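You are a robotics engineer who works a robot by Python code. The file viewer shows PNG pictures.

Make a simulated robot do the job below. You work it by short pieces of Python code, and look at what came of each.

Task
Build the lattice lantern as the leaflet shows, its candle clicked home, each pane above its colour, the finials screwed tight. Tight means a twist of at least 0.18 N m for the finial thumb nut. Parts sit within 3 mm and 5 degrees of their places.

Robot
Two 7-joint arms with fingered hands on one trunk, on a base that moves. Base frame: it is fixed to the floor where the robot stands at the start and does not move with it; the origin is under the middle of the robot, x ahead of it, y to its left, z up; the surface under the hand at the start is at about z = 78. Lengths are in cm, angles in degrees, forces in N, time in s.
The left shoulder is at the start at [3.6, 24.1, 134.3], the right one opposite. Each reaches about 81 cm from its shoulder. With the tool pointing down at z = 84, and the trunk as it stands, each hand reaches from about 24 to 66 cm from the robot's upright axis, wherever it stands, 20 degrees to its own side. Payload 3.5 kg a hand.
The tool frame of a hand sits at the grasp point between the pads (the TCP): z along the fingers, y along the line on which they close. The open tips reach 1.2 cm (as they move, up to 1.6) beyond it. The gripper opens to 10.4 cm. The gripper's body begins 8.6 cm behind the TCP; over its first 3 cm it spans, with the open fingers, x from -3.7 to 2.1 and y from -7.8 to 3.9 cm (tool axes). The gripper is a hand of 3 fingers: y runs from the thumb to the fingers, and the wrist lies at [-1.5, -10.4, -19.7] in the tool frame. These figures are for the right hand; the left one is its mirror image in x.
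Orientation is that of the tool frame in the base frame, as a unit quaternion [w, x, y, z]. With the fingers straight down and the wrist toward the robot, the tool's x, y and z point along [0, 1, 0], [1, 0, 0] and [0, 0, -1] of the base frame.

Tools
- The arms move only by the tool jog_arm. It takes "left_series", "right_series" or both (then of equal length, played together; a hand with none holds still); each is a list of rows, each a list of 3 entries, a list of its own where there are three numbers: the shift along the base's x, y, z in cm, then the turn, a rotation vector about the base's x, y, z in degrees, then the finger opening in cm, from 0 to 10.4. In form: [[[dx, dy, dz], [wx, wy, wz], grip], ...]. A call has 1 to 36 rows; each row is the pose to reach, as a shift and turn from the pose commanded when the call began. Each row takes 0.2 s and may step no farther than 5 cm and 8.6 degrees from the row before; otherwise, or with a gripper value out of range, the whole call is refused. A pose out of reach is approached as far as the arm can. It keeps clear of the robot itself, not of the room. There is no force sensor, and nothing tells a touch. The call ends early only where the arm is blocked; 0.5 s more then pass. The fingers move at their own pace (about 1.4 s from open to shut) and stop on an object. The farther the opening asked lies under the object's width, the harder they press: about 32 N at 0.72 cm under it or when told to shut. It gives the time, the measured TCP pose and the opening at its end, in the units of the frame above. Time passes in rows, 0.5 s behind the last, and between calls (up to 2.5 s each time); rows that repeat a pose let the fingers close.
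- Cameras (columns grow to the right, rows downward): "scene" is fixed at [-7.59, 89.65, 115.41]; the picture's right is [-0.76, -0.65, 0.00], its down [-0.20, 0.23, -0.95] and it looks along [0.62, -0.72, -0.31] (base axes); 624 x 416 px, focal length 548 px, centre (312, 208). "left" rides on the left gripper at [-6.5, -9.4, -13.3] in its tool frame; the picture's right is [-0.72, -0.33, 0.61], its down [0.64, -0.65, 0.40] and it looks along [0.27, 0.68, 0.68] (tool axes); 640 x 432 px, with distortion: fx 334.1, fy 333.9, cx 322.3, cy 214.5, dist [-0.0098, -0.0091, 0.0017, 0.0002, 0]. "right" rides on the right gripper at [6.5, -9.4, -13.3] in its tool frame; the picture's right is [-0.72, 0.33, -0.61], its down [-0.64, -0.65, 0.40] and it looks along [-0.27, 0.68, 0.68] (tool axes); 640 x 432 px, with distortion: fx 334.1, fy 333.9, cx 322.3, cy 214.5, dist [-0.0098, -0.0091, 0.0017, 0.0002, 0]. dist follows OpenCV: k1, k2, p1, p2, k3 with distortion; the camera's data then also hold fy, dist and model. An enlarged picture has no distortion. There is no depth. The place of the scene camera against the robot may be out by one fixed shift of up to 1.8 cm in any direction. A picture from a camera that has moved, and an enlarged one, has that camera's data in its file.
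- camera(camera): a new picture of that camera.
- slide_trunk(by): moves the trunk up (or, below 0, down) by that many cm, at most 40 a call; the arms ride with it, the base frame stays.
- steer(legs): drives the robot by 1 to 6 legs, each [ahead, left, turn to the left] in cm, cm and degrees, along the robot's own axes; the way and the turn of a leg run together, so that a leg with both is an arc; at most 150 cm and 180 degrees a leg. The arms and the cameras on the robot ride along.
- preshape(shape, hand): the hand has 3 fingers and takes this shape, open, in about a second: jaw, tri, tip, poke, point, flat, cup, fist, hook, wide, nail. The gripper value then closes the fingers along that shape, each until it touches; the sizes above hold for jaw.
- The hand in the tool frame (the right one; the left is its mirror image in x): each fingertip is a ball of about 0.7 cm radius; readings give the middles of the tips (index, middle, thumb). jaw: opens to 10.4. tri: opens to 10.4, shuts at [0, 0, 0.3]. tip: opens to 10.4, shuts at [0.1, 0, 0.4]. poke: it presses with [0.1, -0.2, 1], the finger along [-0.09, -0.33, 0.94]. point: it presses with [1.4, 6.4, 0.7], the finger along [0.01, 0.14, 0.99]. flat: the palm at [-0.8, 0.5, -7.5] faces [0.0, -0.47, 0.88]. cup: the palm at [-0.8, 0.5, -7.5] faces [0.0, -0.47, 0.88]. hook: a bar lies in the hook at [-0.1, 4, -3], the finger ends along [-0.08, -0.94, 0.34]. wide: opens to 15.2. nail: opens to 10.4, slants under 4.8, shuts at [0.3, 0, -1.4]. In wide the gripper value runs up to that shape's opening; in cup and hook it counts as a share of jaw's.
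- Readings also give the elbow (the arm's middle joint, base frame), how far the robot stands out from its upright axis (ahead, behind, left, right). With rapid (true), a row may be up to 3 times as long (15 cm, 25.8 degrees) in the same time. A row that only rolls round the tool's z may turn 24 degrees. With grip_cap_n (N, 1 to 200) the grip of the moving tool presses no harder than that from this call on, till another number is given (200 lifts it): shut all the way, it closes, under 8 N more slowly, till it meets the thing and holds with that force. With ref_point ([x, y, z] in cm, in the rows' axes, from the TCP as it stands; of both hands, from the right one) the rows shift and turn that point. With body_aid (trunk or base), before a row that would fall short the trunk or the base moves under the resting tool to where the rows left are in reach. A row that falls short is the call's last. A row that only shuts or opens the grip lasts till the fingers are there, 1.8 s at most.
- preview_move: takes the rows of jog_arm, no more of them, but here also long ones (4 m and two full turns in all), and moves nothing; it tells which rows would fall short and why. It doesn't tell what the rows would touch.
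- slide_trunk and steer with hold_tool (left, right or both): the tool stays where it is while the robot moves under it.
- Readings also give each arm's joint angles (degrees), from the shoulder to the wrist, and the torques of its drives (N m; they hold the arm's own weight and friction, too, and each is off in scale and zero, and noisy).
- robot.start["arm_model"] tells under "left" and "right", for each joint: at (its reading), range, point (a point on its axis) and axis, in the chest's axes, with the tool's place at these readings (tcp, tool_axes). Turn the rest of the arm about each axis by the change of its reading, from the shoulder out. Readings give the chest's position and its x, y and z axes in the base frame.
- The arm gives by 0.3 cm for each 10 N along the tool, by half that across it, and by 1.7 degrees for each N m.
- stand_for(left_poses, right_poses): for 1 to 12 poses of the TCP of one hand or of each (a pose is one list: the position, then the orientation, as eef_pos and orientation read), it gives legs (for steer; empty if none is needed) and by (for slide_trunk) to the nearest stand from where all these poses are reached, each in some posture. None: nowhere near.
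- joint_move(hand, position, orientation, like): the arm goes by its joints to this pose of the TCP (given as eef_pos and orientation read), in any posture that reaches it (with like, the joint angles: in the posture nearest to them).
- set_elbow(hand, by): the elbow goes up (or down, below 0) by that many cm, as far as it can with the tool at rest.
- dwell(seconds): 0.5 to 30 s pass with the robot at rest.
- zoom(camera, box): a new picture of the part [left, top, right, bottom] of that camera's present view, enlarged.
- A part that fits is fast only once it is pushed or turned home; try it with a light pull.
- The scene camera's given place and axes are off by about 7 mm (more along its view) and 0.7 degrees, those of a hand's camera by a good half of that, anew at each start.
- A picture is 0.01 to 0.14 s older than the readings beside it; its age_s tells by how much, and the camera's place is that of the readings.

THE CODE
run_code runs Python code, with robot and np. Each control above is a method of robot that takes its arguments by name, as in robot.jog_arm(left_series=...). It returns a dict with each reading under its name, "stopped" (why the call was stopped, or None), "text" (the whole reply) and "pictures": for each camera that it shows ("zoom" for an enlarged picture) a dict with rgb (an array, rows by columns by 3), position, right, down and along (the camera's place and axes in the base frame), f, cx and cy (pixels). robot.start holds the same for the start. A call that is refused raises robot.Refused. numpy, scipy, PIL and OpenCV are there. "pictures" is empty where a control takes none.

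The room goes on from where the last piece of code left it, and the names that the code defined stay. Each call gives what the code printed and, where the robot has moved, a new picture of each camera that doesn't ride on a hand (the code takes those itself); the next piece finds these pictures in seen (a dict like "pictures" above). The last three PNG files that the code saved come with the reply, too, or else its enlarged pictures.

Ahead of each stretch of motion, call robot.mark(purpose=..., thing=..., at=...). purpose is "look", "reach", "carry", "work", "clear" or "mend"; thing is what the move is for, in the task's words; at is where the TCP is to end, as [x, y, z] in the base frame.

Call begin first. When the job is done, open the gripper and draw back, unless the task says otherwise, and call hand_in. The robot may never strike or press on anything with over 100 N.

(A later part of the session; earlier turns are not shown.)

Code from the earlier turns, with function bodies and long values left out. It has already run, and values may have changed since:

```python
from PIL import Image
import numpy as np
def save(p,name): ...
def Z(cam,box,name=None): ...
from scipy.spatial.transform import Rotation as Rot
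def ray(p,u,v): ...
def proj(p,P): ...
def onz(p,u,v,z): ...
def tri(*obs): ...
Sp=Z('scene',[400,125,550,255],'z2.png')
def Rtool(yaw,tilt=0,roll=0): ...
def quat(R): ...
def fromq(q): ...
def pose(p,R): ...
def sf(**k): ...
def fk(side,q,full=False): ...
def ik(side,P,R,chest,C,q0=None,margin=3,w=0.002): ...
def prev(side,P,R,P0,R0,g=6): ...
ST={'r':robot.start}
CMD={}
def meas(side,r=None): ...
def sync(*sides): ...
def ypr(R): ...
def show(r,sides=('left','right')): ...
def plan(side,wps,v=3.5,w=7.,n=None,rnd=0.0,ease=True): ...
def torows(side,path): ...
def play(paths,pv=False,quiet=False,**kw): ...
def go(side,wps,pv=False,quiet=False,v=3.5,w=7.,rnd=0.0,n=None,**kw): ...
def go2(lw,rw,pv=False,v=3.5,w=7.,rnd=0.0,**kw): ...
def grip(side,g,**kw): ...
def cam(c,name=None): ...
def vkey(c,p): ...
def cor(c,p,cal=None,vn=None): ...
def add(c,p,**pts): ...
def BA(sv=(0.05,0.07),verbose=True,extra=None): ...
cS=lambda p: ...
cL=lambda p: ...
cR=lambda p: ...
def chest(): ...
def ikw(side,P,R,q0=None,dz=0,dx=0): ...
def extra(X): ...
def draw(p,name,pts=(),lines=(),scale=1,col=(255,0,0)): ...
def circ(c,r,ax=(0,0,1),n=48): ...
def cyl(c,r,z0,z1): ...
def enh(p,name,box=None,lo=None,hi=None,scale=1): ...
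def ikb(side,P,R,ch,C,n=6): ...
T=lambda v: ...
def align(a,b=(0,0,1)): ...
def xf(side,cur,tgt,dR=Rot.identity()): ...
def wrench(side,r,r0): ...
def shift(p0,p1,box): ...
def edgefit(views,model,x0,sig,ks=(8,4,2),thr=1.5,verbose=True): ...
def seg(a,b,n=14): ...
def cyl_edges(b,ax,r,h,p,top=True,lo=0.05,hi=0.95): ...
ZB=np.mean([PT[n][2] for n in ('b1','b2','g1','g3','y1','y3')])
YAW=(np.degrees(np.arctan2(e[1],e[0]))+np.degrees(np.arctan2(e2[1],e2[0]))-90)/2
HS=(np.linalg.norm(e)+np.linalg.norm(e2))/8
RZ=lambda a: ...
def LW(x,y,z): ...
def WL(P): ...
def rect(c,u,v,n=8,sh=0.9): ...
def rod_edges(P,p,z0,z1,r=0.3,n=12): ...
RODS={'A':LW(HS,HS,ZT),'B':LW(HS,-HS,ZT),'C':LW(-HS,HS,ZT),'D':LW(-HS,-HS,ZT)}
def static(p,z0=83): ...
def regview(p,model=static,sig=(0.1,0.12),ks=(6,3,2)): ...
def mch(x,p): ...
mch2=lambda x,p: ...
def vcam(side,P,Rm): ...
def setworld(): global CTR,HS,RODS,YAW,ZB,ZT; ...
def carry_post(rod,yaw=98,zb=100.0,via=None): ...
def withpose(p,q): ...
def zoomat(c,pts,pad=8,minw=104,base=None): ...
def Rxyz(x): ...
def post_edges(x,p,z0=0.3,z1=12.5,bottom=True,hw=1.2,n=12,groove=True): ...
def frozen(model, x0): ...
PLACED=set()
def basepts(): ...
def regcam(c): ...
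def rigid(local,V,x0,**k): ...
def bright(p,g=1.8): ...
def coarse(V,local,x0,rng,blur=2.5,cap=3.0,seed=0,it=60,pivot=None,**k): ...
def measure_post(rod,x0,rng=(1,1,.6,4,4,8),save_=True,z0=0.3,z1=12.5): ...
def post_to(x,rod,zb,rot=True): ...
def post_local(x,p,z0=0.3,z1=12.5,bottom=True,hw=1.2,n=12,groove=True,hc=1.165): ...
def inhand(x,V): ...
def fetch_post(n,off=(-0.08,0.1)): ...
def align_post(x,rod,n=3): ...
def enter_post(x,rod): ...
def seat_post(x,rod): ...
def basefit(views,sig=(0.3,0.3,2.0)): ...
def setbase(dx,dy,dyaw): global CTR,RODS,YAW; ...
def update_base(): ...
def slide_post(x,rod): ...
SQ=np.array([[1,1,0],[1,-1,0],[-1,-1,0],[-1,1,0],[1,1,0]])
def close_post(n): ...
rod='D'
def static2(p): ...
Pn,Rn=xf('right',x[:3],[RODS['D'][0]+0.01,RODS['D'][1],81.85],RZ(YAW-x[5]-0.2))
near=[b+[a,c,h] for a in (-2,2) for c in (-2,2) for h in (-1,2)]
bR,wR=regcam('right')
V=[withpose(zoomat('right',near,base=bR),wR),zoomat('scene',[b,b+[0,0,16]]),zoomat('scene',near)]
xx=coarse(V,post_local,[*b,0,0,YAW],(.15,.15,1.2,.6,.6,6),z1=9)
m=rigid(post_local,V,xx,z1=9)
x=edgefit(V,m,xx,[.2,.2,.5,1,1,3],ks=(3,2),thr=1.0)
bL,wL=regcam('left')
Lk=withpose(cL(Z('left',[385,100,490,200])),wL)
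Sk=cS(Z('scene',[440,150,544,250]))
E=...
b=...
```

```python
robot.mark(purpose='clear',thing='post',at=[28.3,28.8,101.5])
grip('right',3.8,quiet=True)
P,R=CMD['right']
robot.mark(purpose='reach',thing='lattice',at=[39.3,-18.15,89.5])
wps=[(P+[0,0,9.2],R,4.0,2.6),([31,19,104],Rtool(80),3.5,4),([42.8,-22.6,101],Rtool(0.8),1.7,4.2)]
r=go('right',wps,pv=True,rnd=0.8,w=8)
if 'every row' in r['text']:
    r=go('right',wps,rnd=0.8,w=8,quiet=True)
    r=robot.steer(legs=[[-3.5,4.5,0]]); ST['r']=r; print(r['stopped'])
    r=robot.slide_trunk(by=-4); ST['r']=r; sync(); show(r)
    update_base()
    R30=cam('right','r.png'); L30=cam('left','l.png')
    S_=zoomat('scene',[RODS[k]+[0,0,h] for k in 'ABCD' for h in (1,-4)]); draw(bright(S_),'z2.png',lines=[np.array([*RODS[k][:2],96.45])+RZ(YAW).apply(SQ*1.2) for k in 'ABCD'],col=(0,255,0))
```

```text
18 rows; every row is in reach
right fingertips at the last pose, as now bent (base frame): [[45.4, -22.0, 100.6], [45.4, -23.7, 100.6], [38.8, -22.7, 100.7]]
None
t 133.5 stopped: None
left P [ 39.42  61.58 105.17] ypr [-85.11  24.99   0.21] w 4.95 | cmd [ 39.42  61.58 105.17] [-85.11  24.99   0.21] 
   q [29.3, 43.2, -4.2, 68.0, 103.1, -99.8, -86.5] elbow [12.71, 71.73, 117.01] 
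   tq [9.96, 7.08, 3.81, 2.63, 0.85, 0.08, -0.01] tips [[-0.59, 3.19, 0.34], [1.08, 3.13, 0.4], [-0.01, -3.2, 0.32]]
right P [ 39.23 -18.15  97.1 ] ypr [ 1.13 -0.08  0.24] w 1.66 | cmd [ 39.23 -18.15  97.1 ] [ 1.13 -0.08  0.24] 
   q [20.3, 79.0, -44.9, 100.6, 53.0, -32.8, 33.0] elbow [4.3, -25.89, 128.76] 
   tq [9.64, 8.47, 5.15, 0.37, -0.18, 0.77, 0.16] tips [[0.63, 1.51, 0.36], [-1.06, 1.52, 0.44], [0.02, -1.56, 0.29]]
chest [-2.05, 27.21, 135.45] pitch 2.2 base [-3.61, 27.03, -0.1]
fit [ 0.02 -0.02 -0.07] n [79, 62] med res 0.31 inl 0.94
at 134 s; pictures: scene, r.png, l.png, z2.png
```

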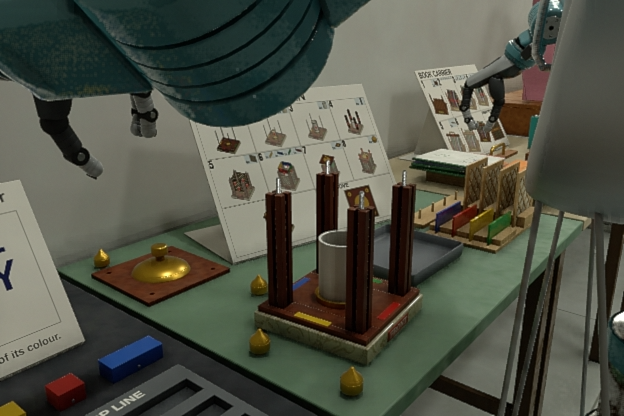

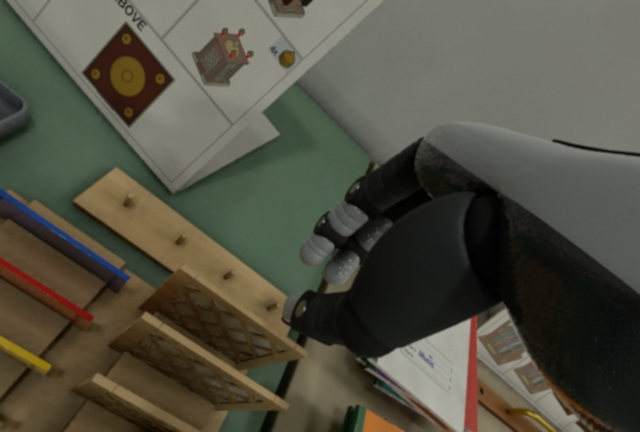

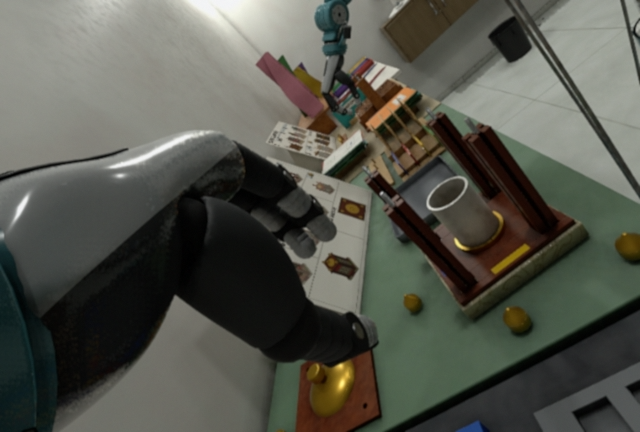

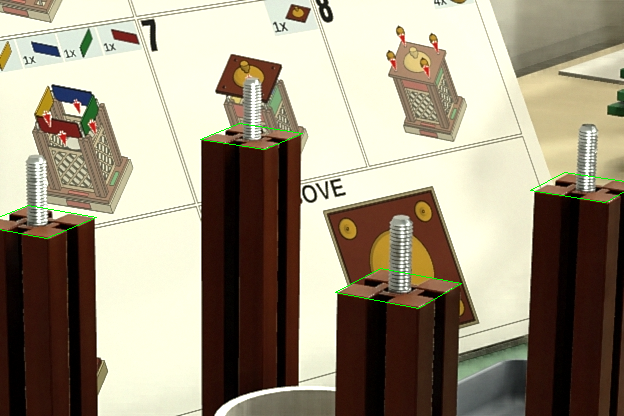

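```python
R30a=cR(Z('right',[60,250,330,432])); save(bright(R30a,1.5),'z1.png')
R30b=cR(Z('right',[0,175,200,385])); save(bright(R30b,1.5),'z2.png')
S30=cS(Z('scene',[440,85,544,200])); save(bright(S30,1.4),'z3.png')
```

```text
at 134 s; pictures: z1.png, z2.png, z3.png
```

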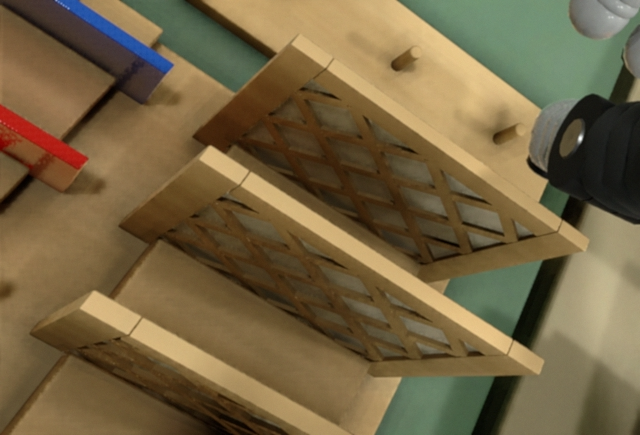

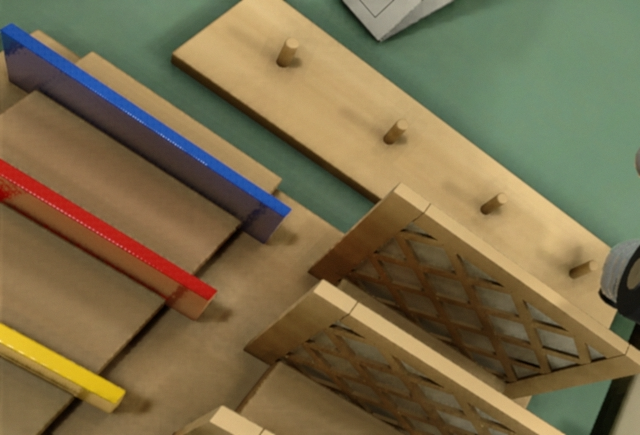

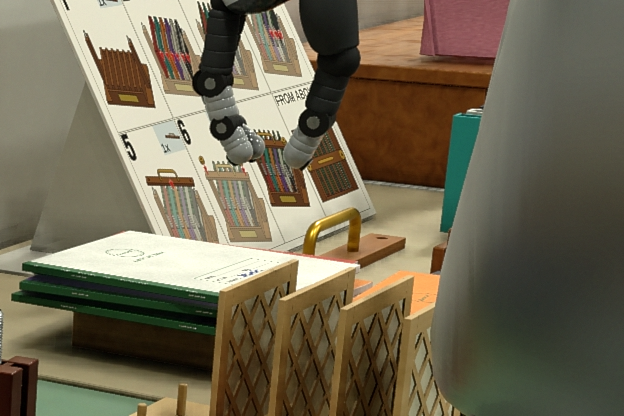

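```python
a=tri((Sk,210,65),(R30a,295,38.5)); b=tri((Sk,292,29),(R30a,586,246.5)); print('l1',a,b,np.linalg.norm(a[0]-b[0]))
l1=(a[0]+b[0])/2; zt=l1[2]
a2=tri((Sk,278,73),(R30a,204.5,151.5)); b2=tri((Sk,358,38),(R30a,541,368)); print('l2',a2,b2,np.linalg.norm(a2[0]-b2[0]))
a3=tri((Sk,348,85),(R30a,87.5,297.5)); print('l3',a3)
for u in [((299,34),(291,43)),((210,146),(199,157)),((94,290),(81,305)),((544,362),(538,374))]: print('thick',(onz(R30a,*u[0],zt)-onz(R30a,*u[1],zt)))
print('width',onz(R30a,295,38.5,zt)-onz(R30a,586,246.5,zt),onz(R30a,204.5,151.5,zt)-onz(R30a,541,368,zt))
print('l2 bottom',onz(R30a,119,226,zt-11),onz(R30a,199,157,zt))
a=tri((Sk,81,265),(R30b,5,28)); b=tri((Sk,180,213),(R30b,288,213)); print('blue',a,b,np.linalg.norm(a[0]-b[0]))
print('red far',tri((Sk,247,227),(R30b,213,295)),'yellow far',tri((Sk,318,240),(R30b,121,396)))
print('pane thick',onz(R30b,216,291,a[0][2])-onz(R30b,209,300,a[0][2]),onz(R30b,125,391,a[0][2])-onz(R30b,117,402,a[0][2]))
```

```text
l1 (array([ 39.1 , -13.25,  89.74]), [0.02, 0.02]) (array([ 39.45, -23.63,  89.64]), [0.07, 0.07]) 10.391462541091608
l2 (array([ 35.68, -13.32,  89.84]), [0.02, 0.02]) (array([ 36.01, -23.73,  89.66]), [0.08, 0.08]) 10.416442461715251
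l3 (array([ 32.3 , -13.4 ,  89.77]), [0.03, 0.03])
thick [ 0.32 -0.01  0.  ]
thick [ 0.32 -0.03  0.  ]
thick [ 0.31 -0.01  0.  ]
thick [ 0.33 -0.03  0.  ]
width [-0.21 10.38  0.  ] [-0.22 10.4   0.  ]
l2 bottom [ 35.45 -13.36  78.69] [ 35.54 -13.32  89.69]
blue (array([38.74, -0.95, 82.79]), [0.07, 0.07]) (array([ 39.03, -11.24,  82.77]), [0.03, 0.03]) 10.284887958934245
red far (array([ 35.63, -11.31,  82.72]), [0.04, 0.04]) yellow far (array([ 32.2 , -11.41,  82.76]), [0.02, 0.02])
pane thick [0.32 0.04 0.  ] [0.31 0.05 0.  ]
at 134 s; pictures: none, as the robot has not moved
```

```python
LAT=[np.array([39.27-3.42*i,-18.44-0.08*i,89.72]) for i in range(4)]
PAN={k:np.array([38.88-3.41*i,-6.1-0.08*i,82.77]) for i,k in enumerate(['blue','red','yellow','green'])}
Rg=Rtool(1.3)
def pinch_pose(T_): return T_+Rg.apply([0.12,0,0])+[0,0,-0.4]
G_=pinch_pose(LAT[0])
r=go('right',[(G_+[0,0,2.5],Rg,1.7,2.5),(G_,Rg,1.7,1.2)],rnd=0.5)
P,R=meas('right'); print('plate in tool',R.inv().apply(LAT[0]-P))
p=cR(Z('right',[170,170,430,400])); draw(bright(p,1.5),'z1.png',lines=[LAT[0]+RZ(1.3).apply(SQ*[0.16,5.18,0])],col=(0,255,0))
S31=cS(Z('scene',[445,130,549,200])); save(bright(S31,1.4),'z2.png')
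```

```text
t 135.0 stopped: None
right P [ 39.24 -18.15  89.33] ypr [ 1.13 -0.08  0.24] w 1.66 | cmd [ 39.27 -18.32  89.32] [ 1.3 -0.   0. ] 
   q [17.8, 68.7, -47.3, 88.6, 47.1, -26.3, 30.5] elbow [5.22, -24.23, 123.5] 
   tq [8.88, 8.88, 5.03, 0.94, -0.07, 0.75, 0.15] tips [[0.63, 1.51, 0.36], [-1.06, 1.52, 0.44], [0.02, -1.56, 0.29]]
chest [-2.05, 27.26, 135.55] pitch 2.3 base [-3.6, 27.03, -0.1]
plate in tool [-0.29  0.02 -0.39]
at 135 s; pictures: scene, z1.png, z2.png
```

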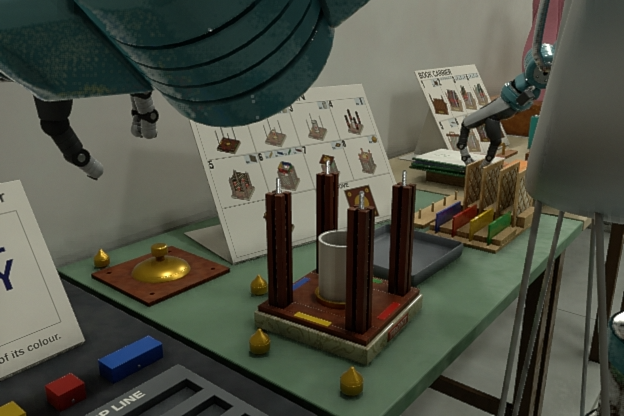

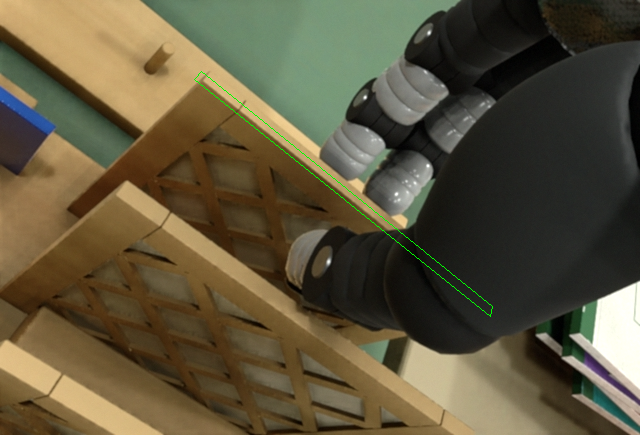

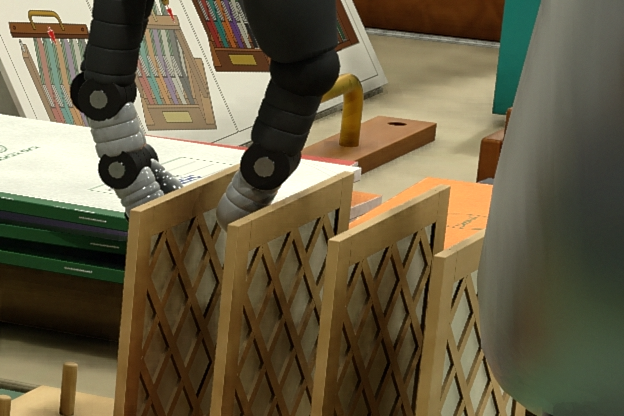

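```python
SIDE={'blue':(0,0),'yellow':(90,90),'red':(180,0),'green':(270,90)}   # direction of the side, hand yaw
def sidepos(s): return LW(*RZ(SIDE[s][0]).apply([HS,0,0])[:2],0)
def carry_plate(s,H,thing,zb=99.1,lift=7):
    P,R=CMD['right']; Rt=Rtool(YAW+SIDE[s][1]); T_=sidepos(s)+Rt.apply([0.2,0,0]); T_[2]=zb+H-0.4
    robot.mark(purpose='carry',thing=thing,at=[T_[0],T_[1],(92.3 if H>5 else 96.3)-0.4])
    top=P[2]+lift
    mid=np.array([0.5*(P[0]+T_[0])+1,T_[1]-16,T_[2]+1.2])
    wps=[(P+[0,0,3],R,None,1.5),(P+[0,0,lift],R,None,3.0),(mid,Rtool(0.75*(YAW+SIDE[s][1])),None,4.2),(T_+[0,0,0.3],Rt,None,3.2),(T_,Rt,None,1)]
    r=go('right',wps,pv=True,rnd=0.8,w=8)
    if 'every row' in r['text']: return go('right',wps,rnd=0.8,w=8)
r=play({'right':[(CMD['right'][0],CMD['right'][1],0.0)]},grip_cap_n=14)
if r['right_width']<0.6:
    r=carry_plate('blue',11,'lattice',lift=12)
    R31=cam('right','r.png'); L31=cam('left','l.png')
```

```text
t 136.5 stopped: None
right P [ 39.27 -18.14  89.37] ypr [1.13 0.   0.16] w 0.0 | cmd [ 39.27 -18.32  89.32] [ 1.3 -0.   0. ] 
   q [17.7, 68.7, -47.2, 88.7, 47.0, -26.4, 30.6] elbow [5.22, -24.23, 123.5] 
   tq [8.63, 8.94, 4.27, 1.4, -0.06, 0.6, 0.14] tips [[0.65, 0.57, 0.51], [-1.05, 0.57, 0.37], [0.01, -0.86, 0.2]]
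chest [-2.05, 27.26, 135.55] pitch 2.3 base [-3.6, 27.03, -0.1]
21 rows; every row is in reach
right fingertips at the last pose, as now bent (base frame): [[39.8, 36.6, 109.2], [40.0, 35.0, 109.3], [38.5, 35.9, 109.5]]
t 141.1 stopped: None
right P [ 39.29  35.83 109.75] ypr [7.54 0.09 0.08] w 0.0 | cmd [ 39.21  35.93 109.7 ] [ 7.55 -0.    0.  ] 
   q [61.7, -1.0, -71.6, 99.1, 23.0, -101.9, 71.0] elbow [26.31, 6.5, 120.8] 
   tq [15.7, -3.63, 4.47, 2.02, -0.48, 0.45, 0.14] tips [[0.48, 0.52, 0.54], [-1.08, 0.49, 0.44], [0.0, -0.78, 0.27]]
chest [-2.04, 27.24, 135.51] pitch 2.3 base [-3.6, 27.03, -0.1]
at 141 s; pictures: scene, r.png, l.png
```

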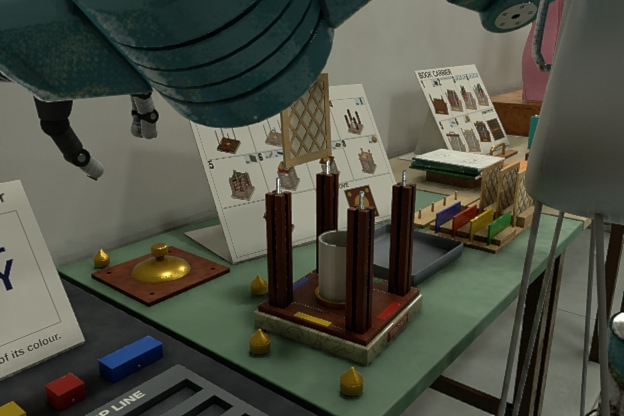

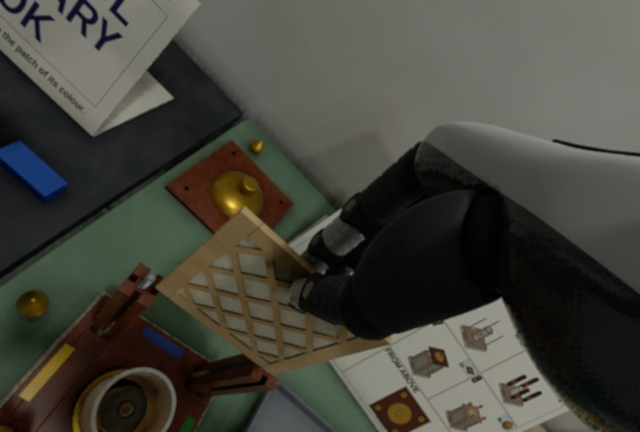

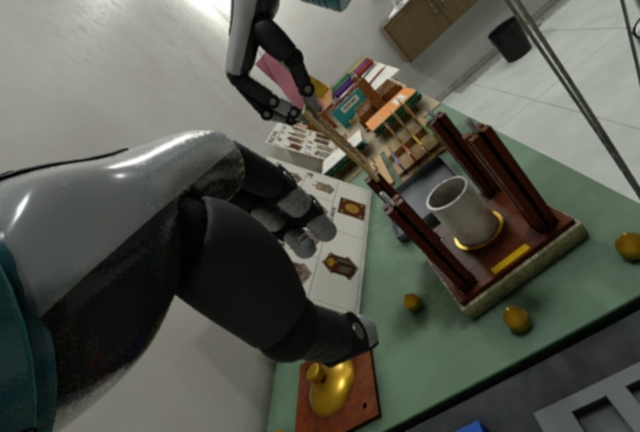

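```python
ZP=96.45; BOXES=[]   # extra boxes in the lantern's frame: (lo,hi)
def boxes():
    B=[(np.array([a*HS-1.12,b*HS-1.12,80]),np.array([a*HS+1.12,b*HS+1.12,ZP-0.08])) for a in (1,-1) for b in (1,-1)]
    B+=[(np.array([-2.9,-1.7,80]),np.array([2.9,1.7,89.8])),(np.array([-1.7,-2.9,80]),np.array([1.7,2.9,89.8])),(np.array([-2.4,-2.4,80]),np.array([2.4,2.4,89.8]))]
    return B+BOXES
def visible(p,pts,extra=()):
    o=WL(p['position']); q=WL(pts); d=q-o; vis=np.ones(len(q),bool)
    for lo,hi in boxes()+list(extra):
        with np.errstate(divide='ignore',invalid='ignore'):
            t1=(lo-o)/d; t2=(hi-o)/d
        tn=np.minimum(t1,t2).max(1); tf=np.maximum(t1,t2).min(1)
        vis&=~((tn<tf)&(tf>0)&(tn<0.997))
    return vis
def clipvis(p,Ls,extra=()):
    out=[]
    for L in Ls:
        v=visible(p,L,extra); i=0
        while i<len(L):
            if v[i]:
                j=i
                while j<len(L) and v[j]: j+=1
                if j-i>=2: out.append(L[i:j])
                i=j
            else: i+=1
    return out
EXTRA=[]
def static2(p):
    Ls=[]
    for k in range(4):
        Rk_=RZ(YAW+90*k); Ls+=rect(LW(0,0,ZB)+Rk_.apply([7.08,0,0]),Rk_.apply([0.475,0,0]),Rk_.apply([0,2.5,0]),8,0.8)
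    for n_,P in RODS.items():
        Ls+=rod_edges(P,p,96.9,98.0,n=5,r=0.29)
        x=[P[0],P[1],80.45,0,0,YAW]; Ls+=[np.array(x[:3])+RZ(YAW).apply(L) for L in post_local(x,p,z0=2,z1=15.8,bottom=False,groove=False,n=10)]
        for k in range(4):
            q=RZ(YAW+90*k)
            if (np.asarray(p['position'])-P)@q.apply([1,0,0])<1.2:
                for s in (1,-1): Ls.append(np.array([P[0],P[1],ZP-0.02])+q.apply(seg([1.17,s*0.45,0],[1.17,s*1.05,0],3)))
    return clipvis(p,Ls,EXTRA)
def plate_local(x,p,H=11,Wd=10.35,t=0.32,zmax=None):
    b=np.asarray(x[:3]); R=Rxyz(x); c=R.inv().apply(np.asarray(p['position'])-b); h=np.array([t/2,Wd/2,H/2]); cc=c-[0,0,H/2]
    front=lambda a,s:s*cc[a]>h[a]; Ls=[]
    for a in (1,2):
        o=[k for k in range(3) if k!=a]
        for s0 in (1,-1):
            for s1 in (1,-1):
                if front(o[0],s0)!=front(o[1],s1):
                    e=np.zeros((2,3)); e[:,o[0]]=s0*h[o[0]]; e[:,o[1]]=s1*h[o[1]]; e[:,a]=[-h[a]+0.15,h[a]-0.15]; e[:,2]+=H/2
                    L=seg(e[0],e[1],22 if a==1 or H>5 else 12)
                    if a==1 and s1>0: Ls+=[L[:7],L[-7:]]
                    else: Ls.append(L)
    Ww=clipvis(p,[b+R.apply(L) for L in Ls]); return [R.inv().apply(L-b) for L in Ww]
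def plate_box(s,z0,z1,m=0.4):
    c=RZ(SIDE[s][0]).apply([HS,0,0]); e=np.abs(RZ(SIDE[s][0]).apply([m,4.6,0])); return (np.array([c[0]-e[0],c[1]-e[1],z0]),np.array([c[0]+e[0],c[1]+e[1],z1]))
def side_err(x,s):
    d=RZ(-YAW-SIDE[s][1]).apply(x[:3]-sidepos(s)); t=RZ(-YAW-SIDE[s][1]).apply([x[3],x[4],0])
    return dict(across=round(d[0],3),along=round(d[1],3),z=round(x[2],2),inplane=round(t[0],2),lean=round(t[1],2),yaw=round(x[5]-YAW-SIDE[s][1],2))
def measure_plate(s,x0,H,rng=(1,1,.6,5,5,6),save_=True):
    global EXTRA
    x0=np.array(x0,float); b=x0[:3]; u=RZ(x0[5]).apply([0,1,0]); EXTRA=[plate_box(s,b[2]-0.2,b[2]+H+0.2,0.7)]
    bR,wR=regcam('right'); bL,wL=regcam('left'); EXTRA=[]
    allp=[b+k*6.2*u+[0,0,h] for k in (1,-1) for h in (-1,H+0.5)]
    V=[zoomat('scene',allp),withpose(zoomat('right',allp,base=bR),wR),withpose(zoomat('left',allp,base=bL),wL)]
    x=coarse(V,plate_local,x0,rng,H=H,blur=2.0)
    for k in (1,-1):
        e=[x[:3]+k*5.2*u+[a,a,h] for a in (-1.5,1.5) for h in (-1.5,2)]
        V+=[withpose(zoomat('right',e,base=bR),wR),withpose(zoomat('left',e,base=bL),wL)]
    V.append(zoomat('scene',[x[:3]+k*6.5*u+[0,0,h] for k in (1,-1) for h in (-1.5,3)]))
    V=[p for p in V if len(plate_local(x,p,H=H))]
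    m=rigid(plate_local,V,x,H=H); x=edgefit(V,m,x,[.5,.5,.5,3,3,3],ks=(5,3,2),thr=1.0)
    print('>>',side_err(x,s))
    if save_:
        ims=[]
        for p in V:
            draw(bright(p,1.5),'t.jpg',lines=m(x,p),col=(0,255,0)); ims.append(np.array(Image.open('t.jpg').resize((640,432))))
        while len(ims)<8: ims.append(np.zeros_like(ims[0]))
        Image.fromarray(np.vstack([np.hstack([ims[0],ims[1]]),np.hstack([ims[2],ims[7]])])).save('z1.png')
        Image.fromarray(np.vstack([np.hstack([ims[3],ims[5]]),np.hstack([ims[4],ims[6]])])).save('z2.png')
    return x,V
P,R=meas('right')
x,V=measure_plate('blue',[*(P+R.apply([-0.2,0,10.6])),0,0,YAW],11)
```

```text
fit [ 0.    0.1   0.16  0.02  0.   -0.15] n [154] med res 0.25 inl 0.97
fit [-0.   -0.09  0.03 -0.03 -0.04 -0.14] n [184] med res 0.42 inl 0.9
coarse [38.41 35.69 99.36  1.09  4.88  6.26] 0.81
fit [38.39 35.73 99.35  1.22  5.25  5.87] n [76, 69, 78, 19, 37, 25, 53, 41] med res 0.56 inl 0.83
>> {'across': np.float64(-0.84), 'along': np.float64(0.112), 'z': np.float64(99.35), 'inplane': np.float64(1.9), 'lean': np.float64(5.05), 'yaw': np.float64(-1.68)}
at 141 s; pictures: z1.png, z2.png
```

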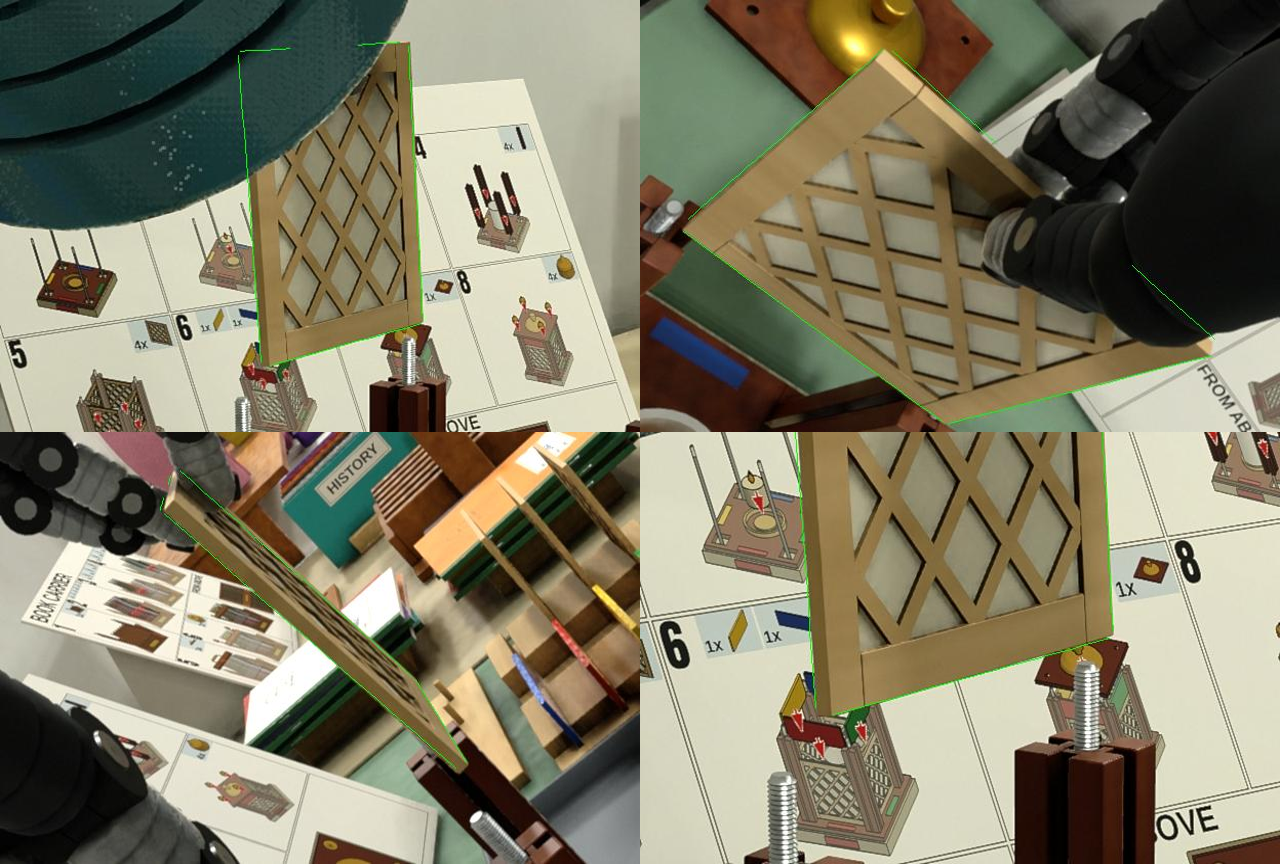

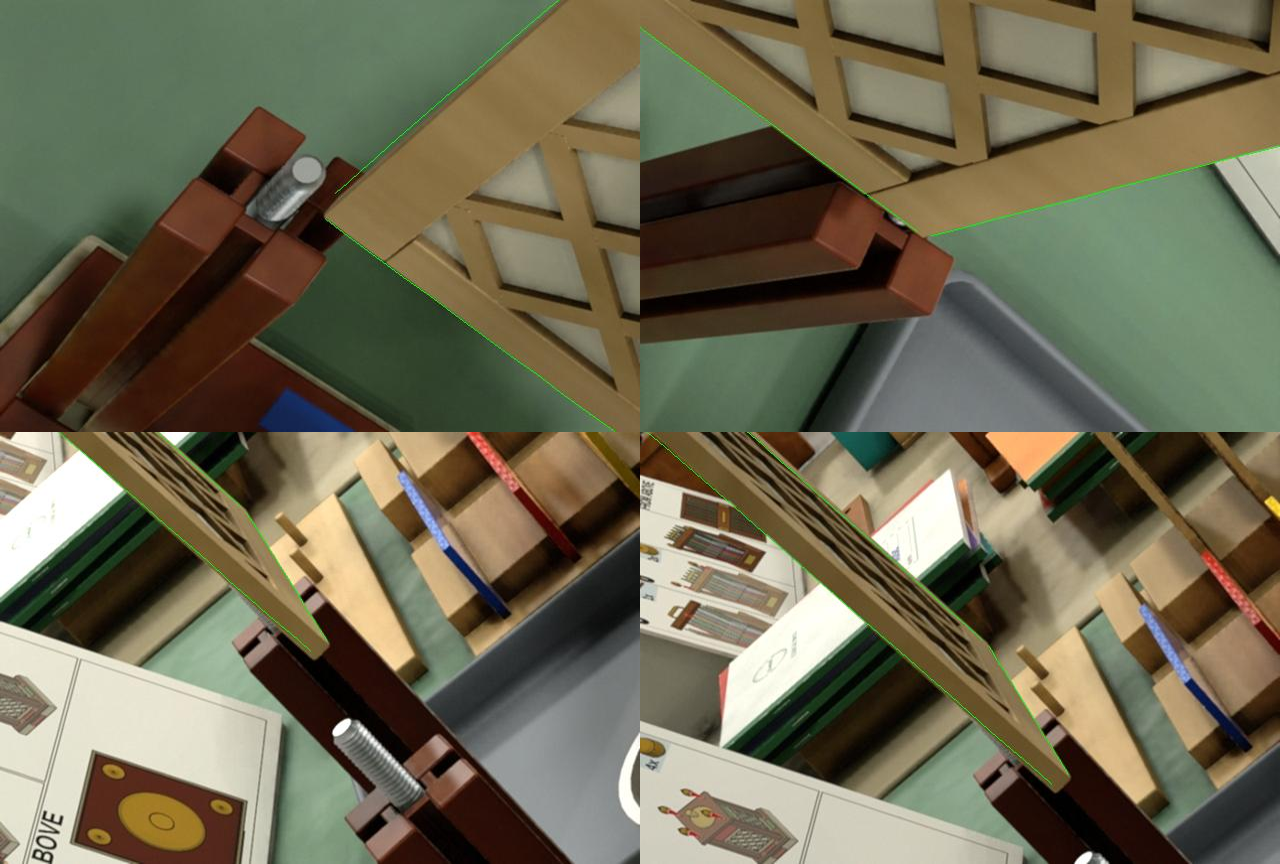

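```python
def fit_dims(V,x,H,Wd,t):
    D={id(p):plate_local(x,p,H=H,Wd=Wd,t=t) for p in V}
    def m(y,p):
        R=Rxyz(y); s=np.array([y[8]/t,y[7]/Wd,y[6]/H]); return [np.asarray(y[:3])+R.apply(L*s) for L in D[id(p)]]
    return edgefit(V,m,[*x,H,Wd,t],[.5,.5,.5,3,3,3,.3,.3,.1],ks=(7,4,2),thr=1.0),m
y,m=fit_dims(V,x,11,10.35,0.32)
pA=V[3]; zt=ZP
for nm,(u,v) in {'groove +x: bottom corners':(237,190),'b2':(222,192),'outer1':(203,176),'outer2':(232,150)}.items(): print(nm,WL(onz(pA,u,v,zt))-[HS,HS,0])
pB=V[5]
for nm,(u,v) in {'gB bottom1':(236,232),'gB bottom2':(258,250),'gB out1':(217,268),'gB out2':(244,284),'corner':(282,313),'corner2':(171,235)}.items(): print(nm,WL(onz(pB,u,v,zt))-[HS,-HS,0])
draw(bright(pB,2),'z1.png',lines=[np.array([*RODS['B'][:2],ZP])+RZ(YAW).apply(SQ*s_) for s_ in ([1.2,1.2,0],[0.25,1.2,0],[1.2,0.25,0],[0.55,0.55,0])],col=(0,255,0),scale=2)
draw(bright(pA,2),'z2.png',lines=[np.array([*RODS['A'][:2],ZP])+RZ(YAW).apply(SQ*s_) for s_ in ([1.2,1.2,0],[0.25,1.2,0],[1.2,0.25,0],[0.55,0.55,0])]+m(y,pA),col=(0,255,0),scale=2)
```

```text
fit [38.4  35.73 99.37  0.77  4.6   5.6  10.95 10.2   0.38] n [77, 78, 79, 25, 39, 25, 55, 42] med res 0.26 inl 0.94
groove +x: bottom corners [-0.13  0.57 96.45]
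b2 [-0.28  0.71 96.45]
outer1 [-0.24  1.09 96.45]
outer2 [ 0.33  1.03 96.45]
gB bottom1 [-0.55  0.21 96.45]
gB bottom2 [-0.59 -0.25 96.45]
gB out1 [-1.13  0.25 96.45]
gB out2 [-1.11 -0.27 96.45]
corner [-1.16 -1.06 96.45]
corner2 [-1.1   1.17 96.45]
at 141 s; pictures: z1.png, z2.png
```

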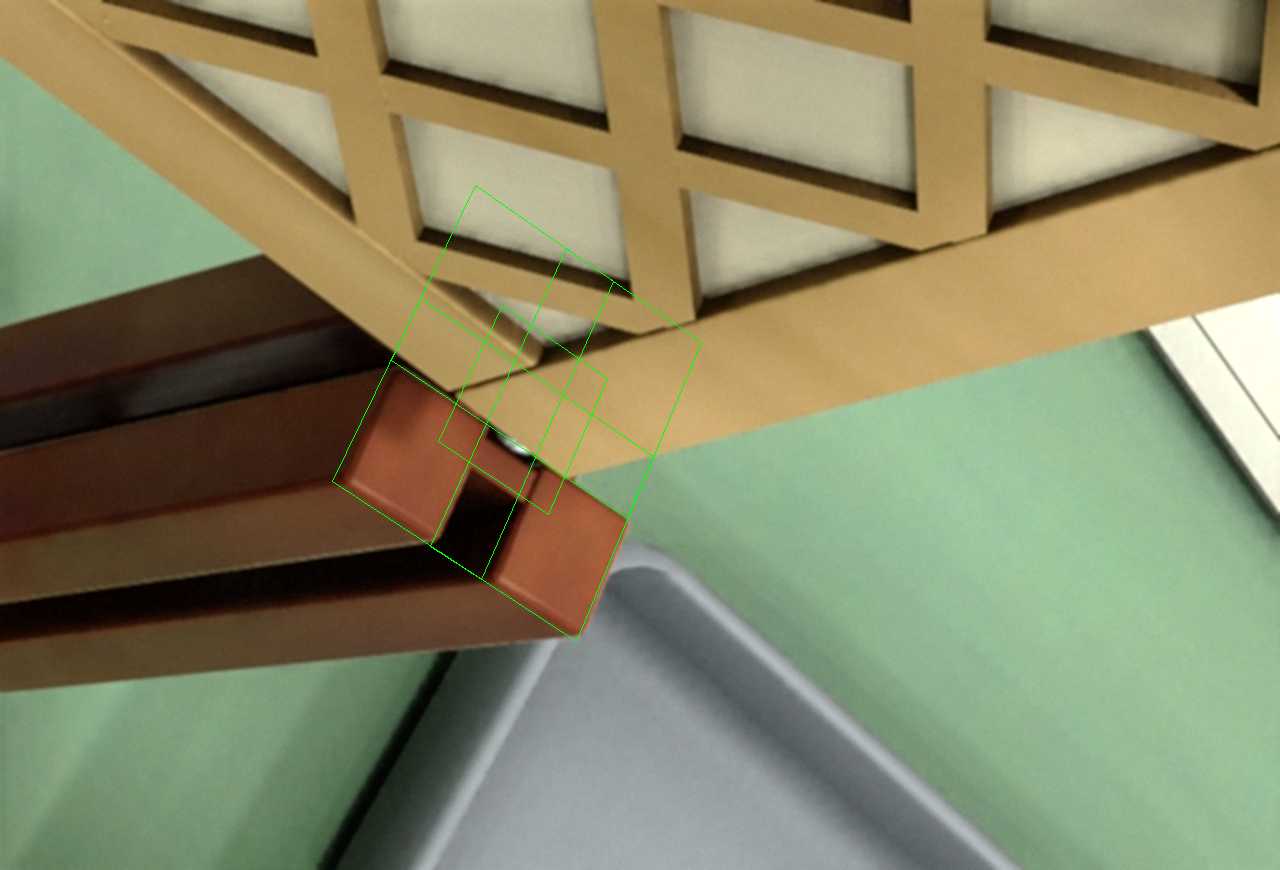

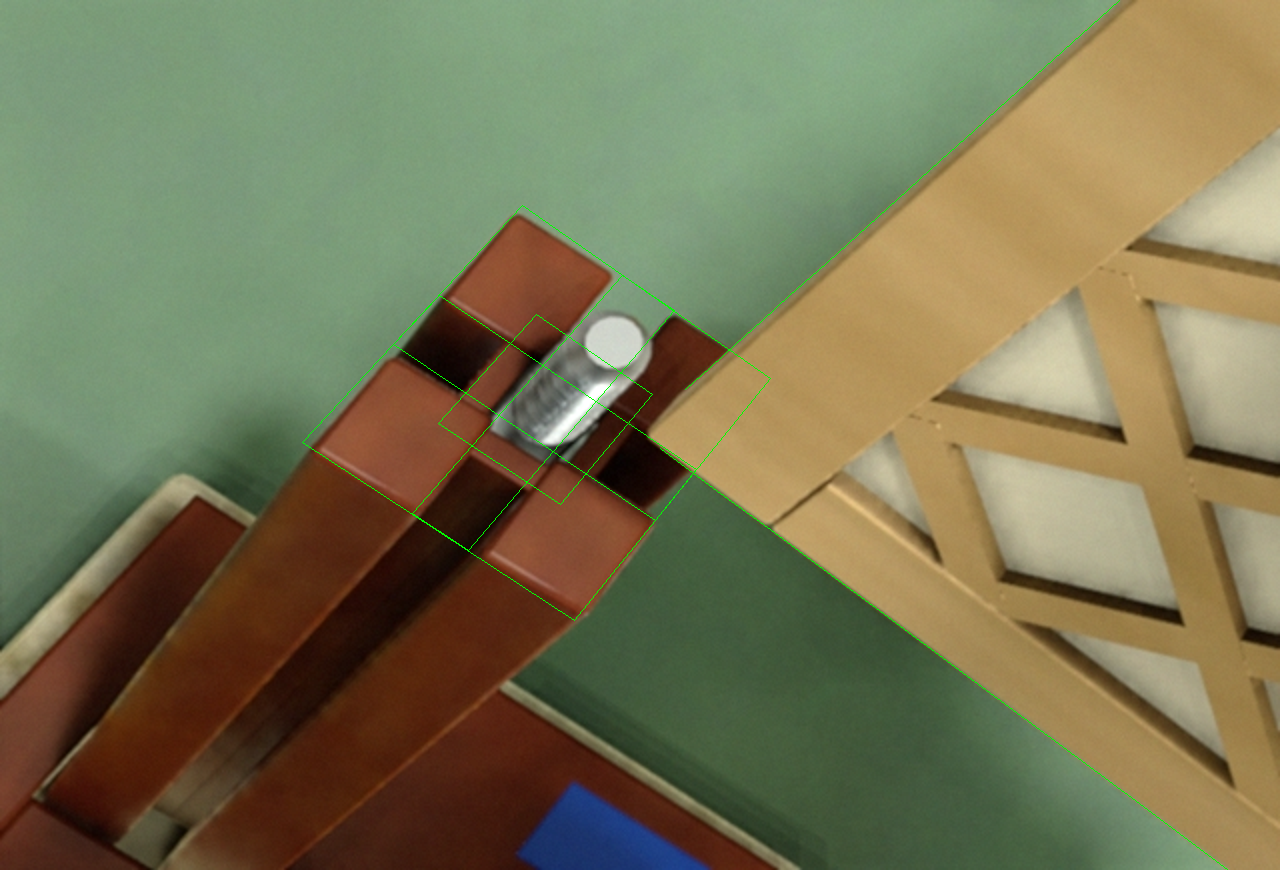

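```python
_pl=plate_local
DIM={'W':10.2,'t':0.38}
def plate_local(x,p,H=10.95,Wd=None,t=None): return _pl(x,p,H=H,Wd=Wd or DIM['W'],t=t or DIM['t'])
def plate_to(x,s,zb,gain=1.0,off=(0,0)):
    Rt=RZ(YAW+SIDE[s][1]); dR=Rot.from_rotvec((Rt*Rxyz(x).inv()).as_rotvec()*gain)
    T_=sidepos(s)+Rt.apply([off[0],off[1],0]); T_[2]=zb
    return xf('right',x[:3],T_,dR)
def nominal(s,z): return [*sidepos(s)[:2],z,0,0,YAW+SIDE[s][1]]
x=y[:6]
Pn,Rn=plate_to(x,'blue',96.9)
r=go('right',[(Pn+[0,0,2.0],Rn,None,0.8),(Pn,Rn,None,0.9)],w=3)
x,V=measure_plate('blue',nominal('blue',96.9),10.95,rng=(.6,.6,.4,3,3,3))
```

```text
t 142.5 stopped: None
right P [ 39.21  35.97 107.39] ypr [ 9.47  4.53 -1.27] w 0.0 | cmd [ 39.19  36.06 107.25] [ 9.54  4.46 -1.37] 
   q [60.3, 0.5, -77.1, 100.3, 17.6, -97.9, 72.7] elbow [26.13, 5.77, 120.08] 
   tq [15.27, -3.87, 4.03, 1.67, -0.51, 0.41, 0.2] tips [[0.48, 0.52, 0.54], [-1.11, 0.53, 0.24], [0.0, -0.78, 0.27]]
chest [-2.08, 27.33, 135.48] pitch 2.3 base [-3.6, 27.03, -0.1]
fit [-0.2   0.12  0.29 -0.02  0.04  0.05] n [140] med res 0.23 inl 0.99
fit [ 0.02 -0.07  0.02 -0.05 -0.04 -0.16] n [182] med res 0.45 inl 0.91
coarse [39.37 35.49 96.93 -1.37 -0.95  7.2 ] 0.86
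fit [39.34 35.46 96.93 -1.67 -0.58  7.21] n [73, 75, 78, 25, 35, 26, 53, 39] med res 0.27 inl 0.93
>> {'across': np.float64(0.073), 'along': np.float64(-0.279), 'z': np.float64(96.93), 'inplane': np.float64(-1.73), 'lean': np.float64(-0.36), 'yaw': np.float64(-0.34)}
at 143 s; pictures: scene, z1.png, z2.png
```

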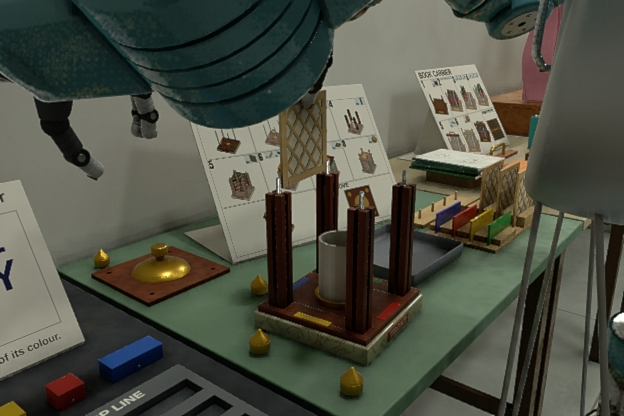

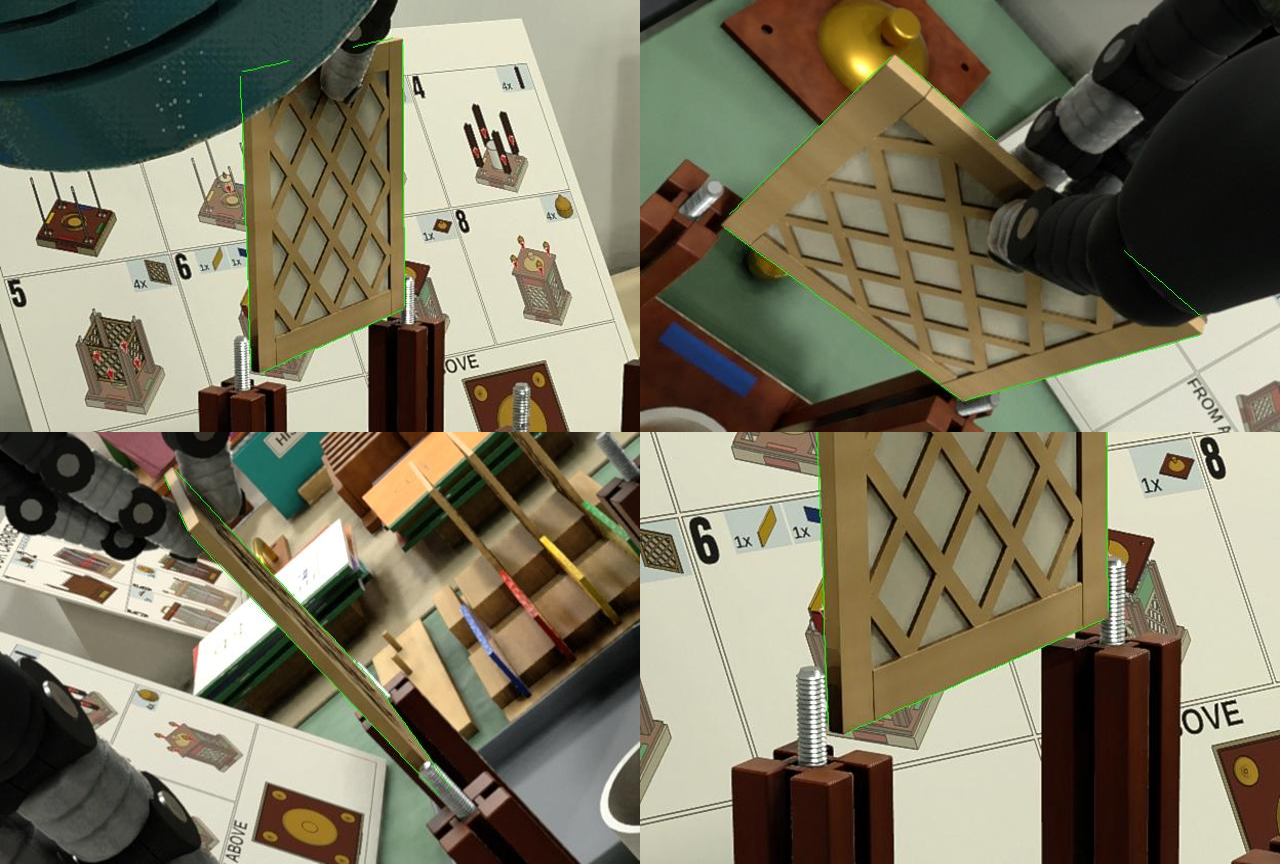

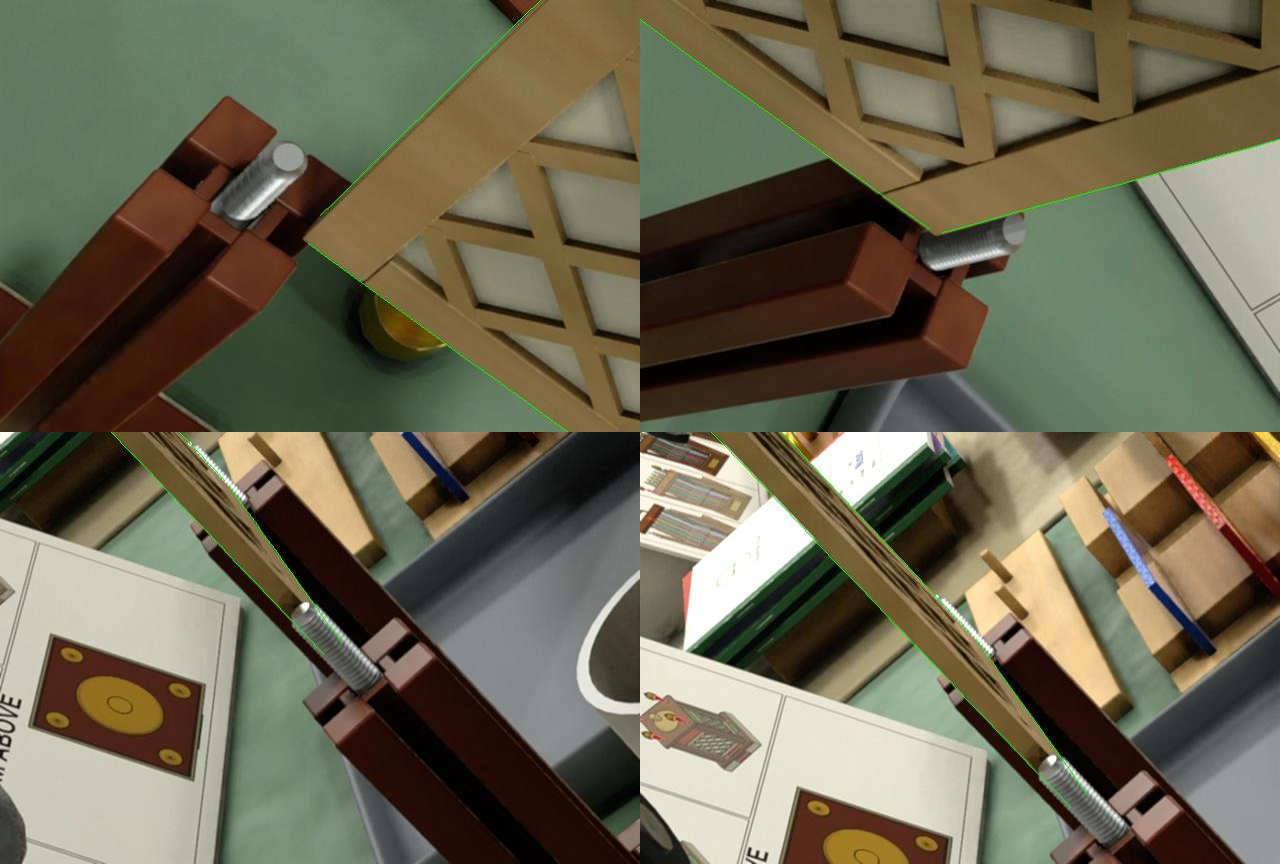

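```python
def good(x,s,a=0.09,b=0.13):
    e=side_err(x,s); return abs(e['across'])+abs(np.radians(e['yaw']))*5<a+0.04 and abs(e['along'])<b and abs(e['inplane'])<0.9 and abs(e['lean'])<1.3
def align_plate(x,s,H,n=2,zb=96.8):
    for i in range(n):
        Pn,Rn=plate_to(x,s,zb,gain=0.9)
        r=go('right',[(Pn,Rn,None,0.7)],w=2,quiet=True)
        x,V=measure_plate(s,nominal(s,zb),H,rng=(.5,.5,.35,2.5,2.5,2.5))
        if good(x,s): break
    return x,V
x,V=align_plate(x,'blue',10.95,n=1)
```

```text
fit [-0.16  0.07  0.17  0.05  0.05  0.02] n [143] med res 0.23 inl 1.0
fit [ 0.02 -0.08  0.03 -0.04 -0.04 -0.17] n [182] med res 0.31 inl 0.91
coarse [39.28 35.89 96.8   0.24  0.34  9.04] 0.85
fit [39.27 35.87 96.81  0.03  0.16  8.65] n [72, 76, 78, 24, 38, 26, 55, 42] med res 0.31 inl 0.95
>> {'across': np.float64(0.056), 'along': np.float64(0.138), 'z': np.float64(96.81), 'inplane': np.float64(0.05), 'lean': np.float64(0.15), 'yaw': np.float64(1.11)}
at 143 s; pictures: scene, z1.png, z2.png
```

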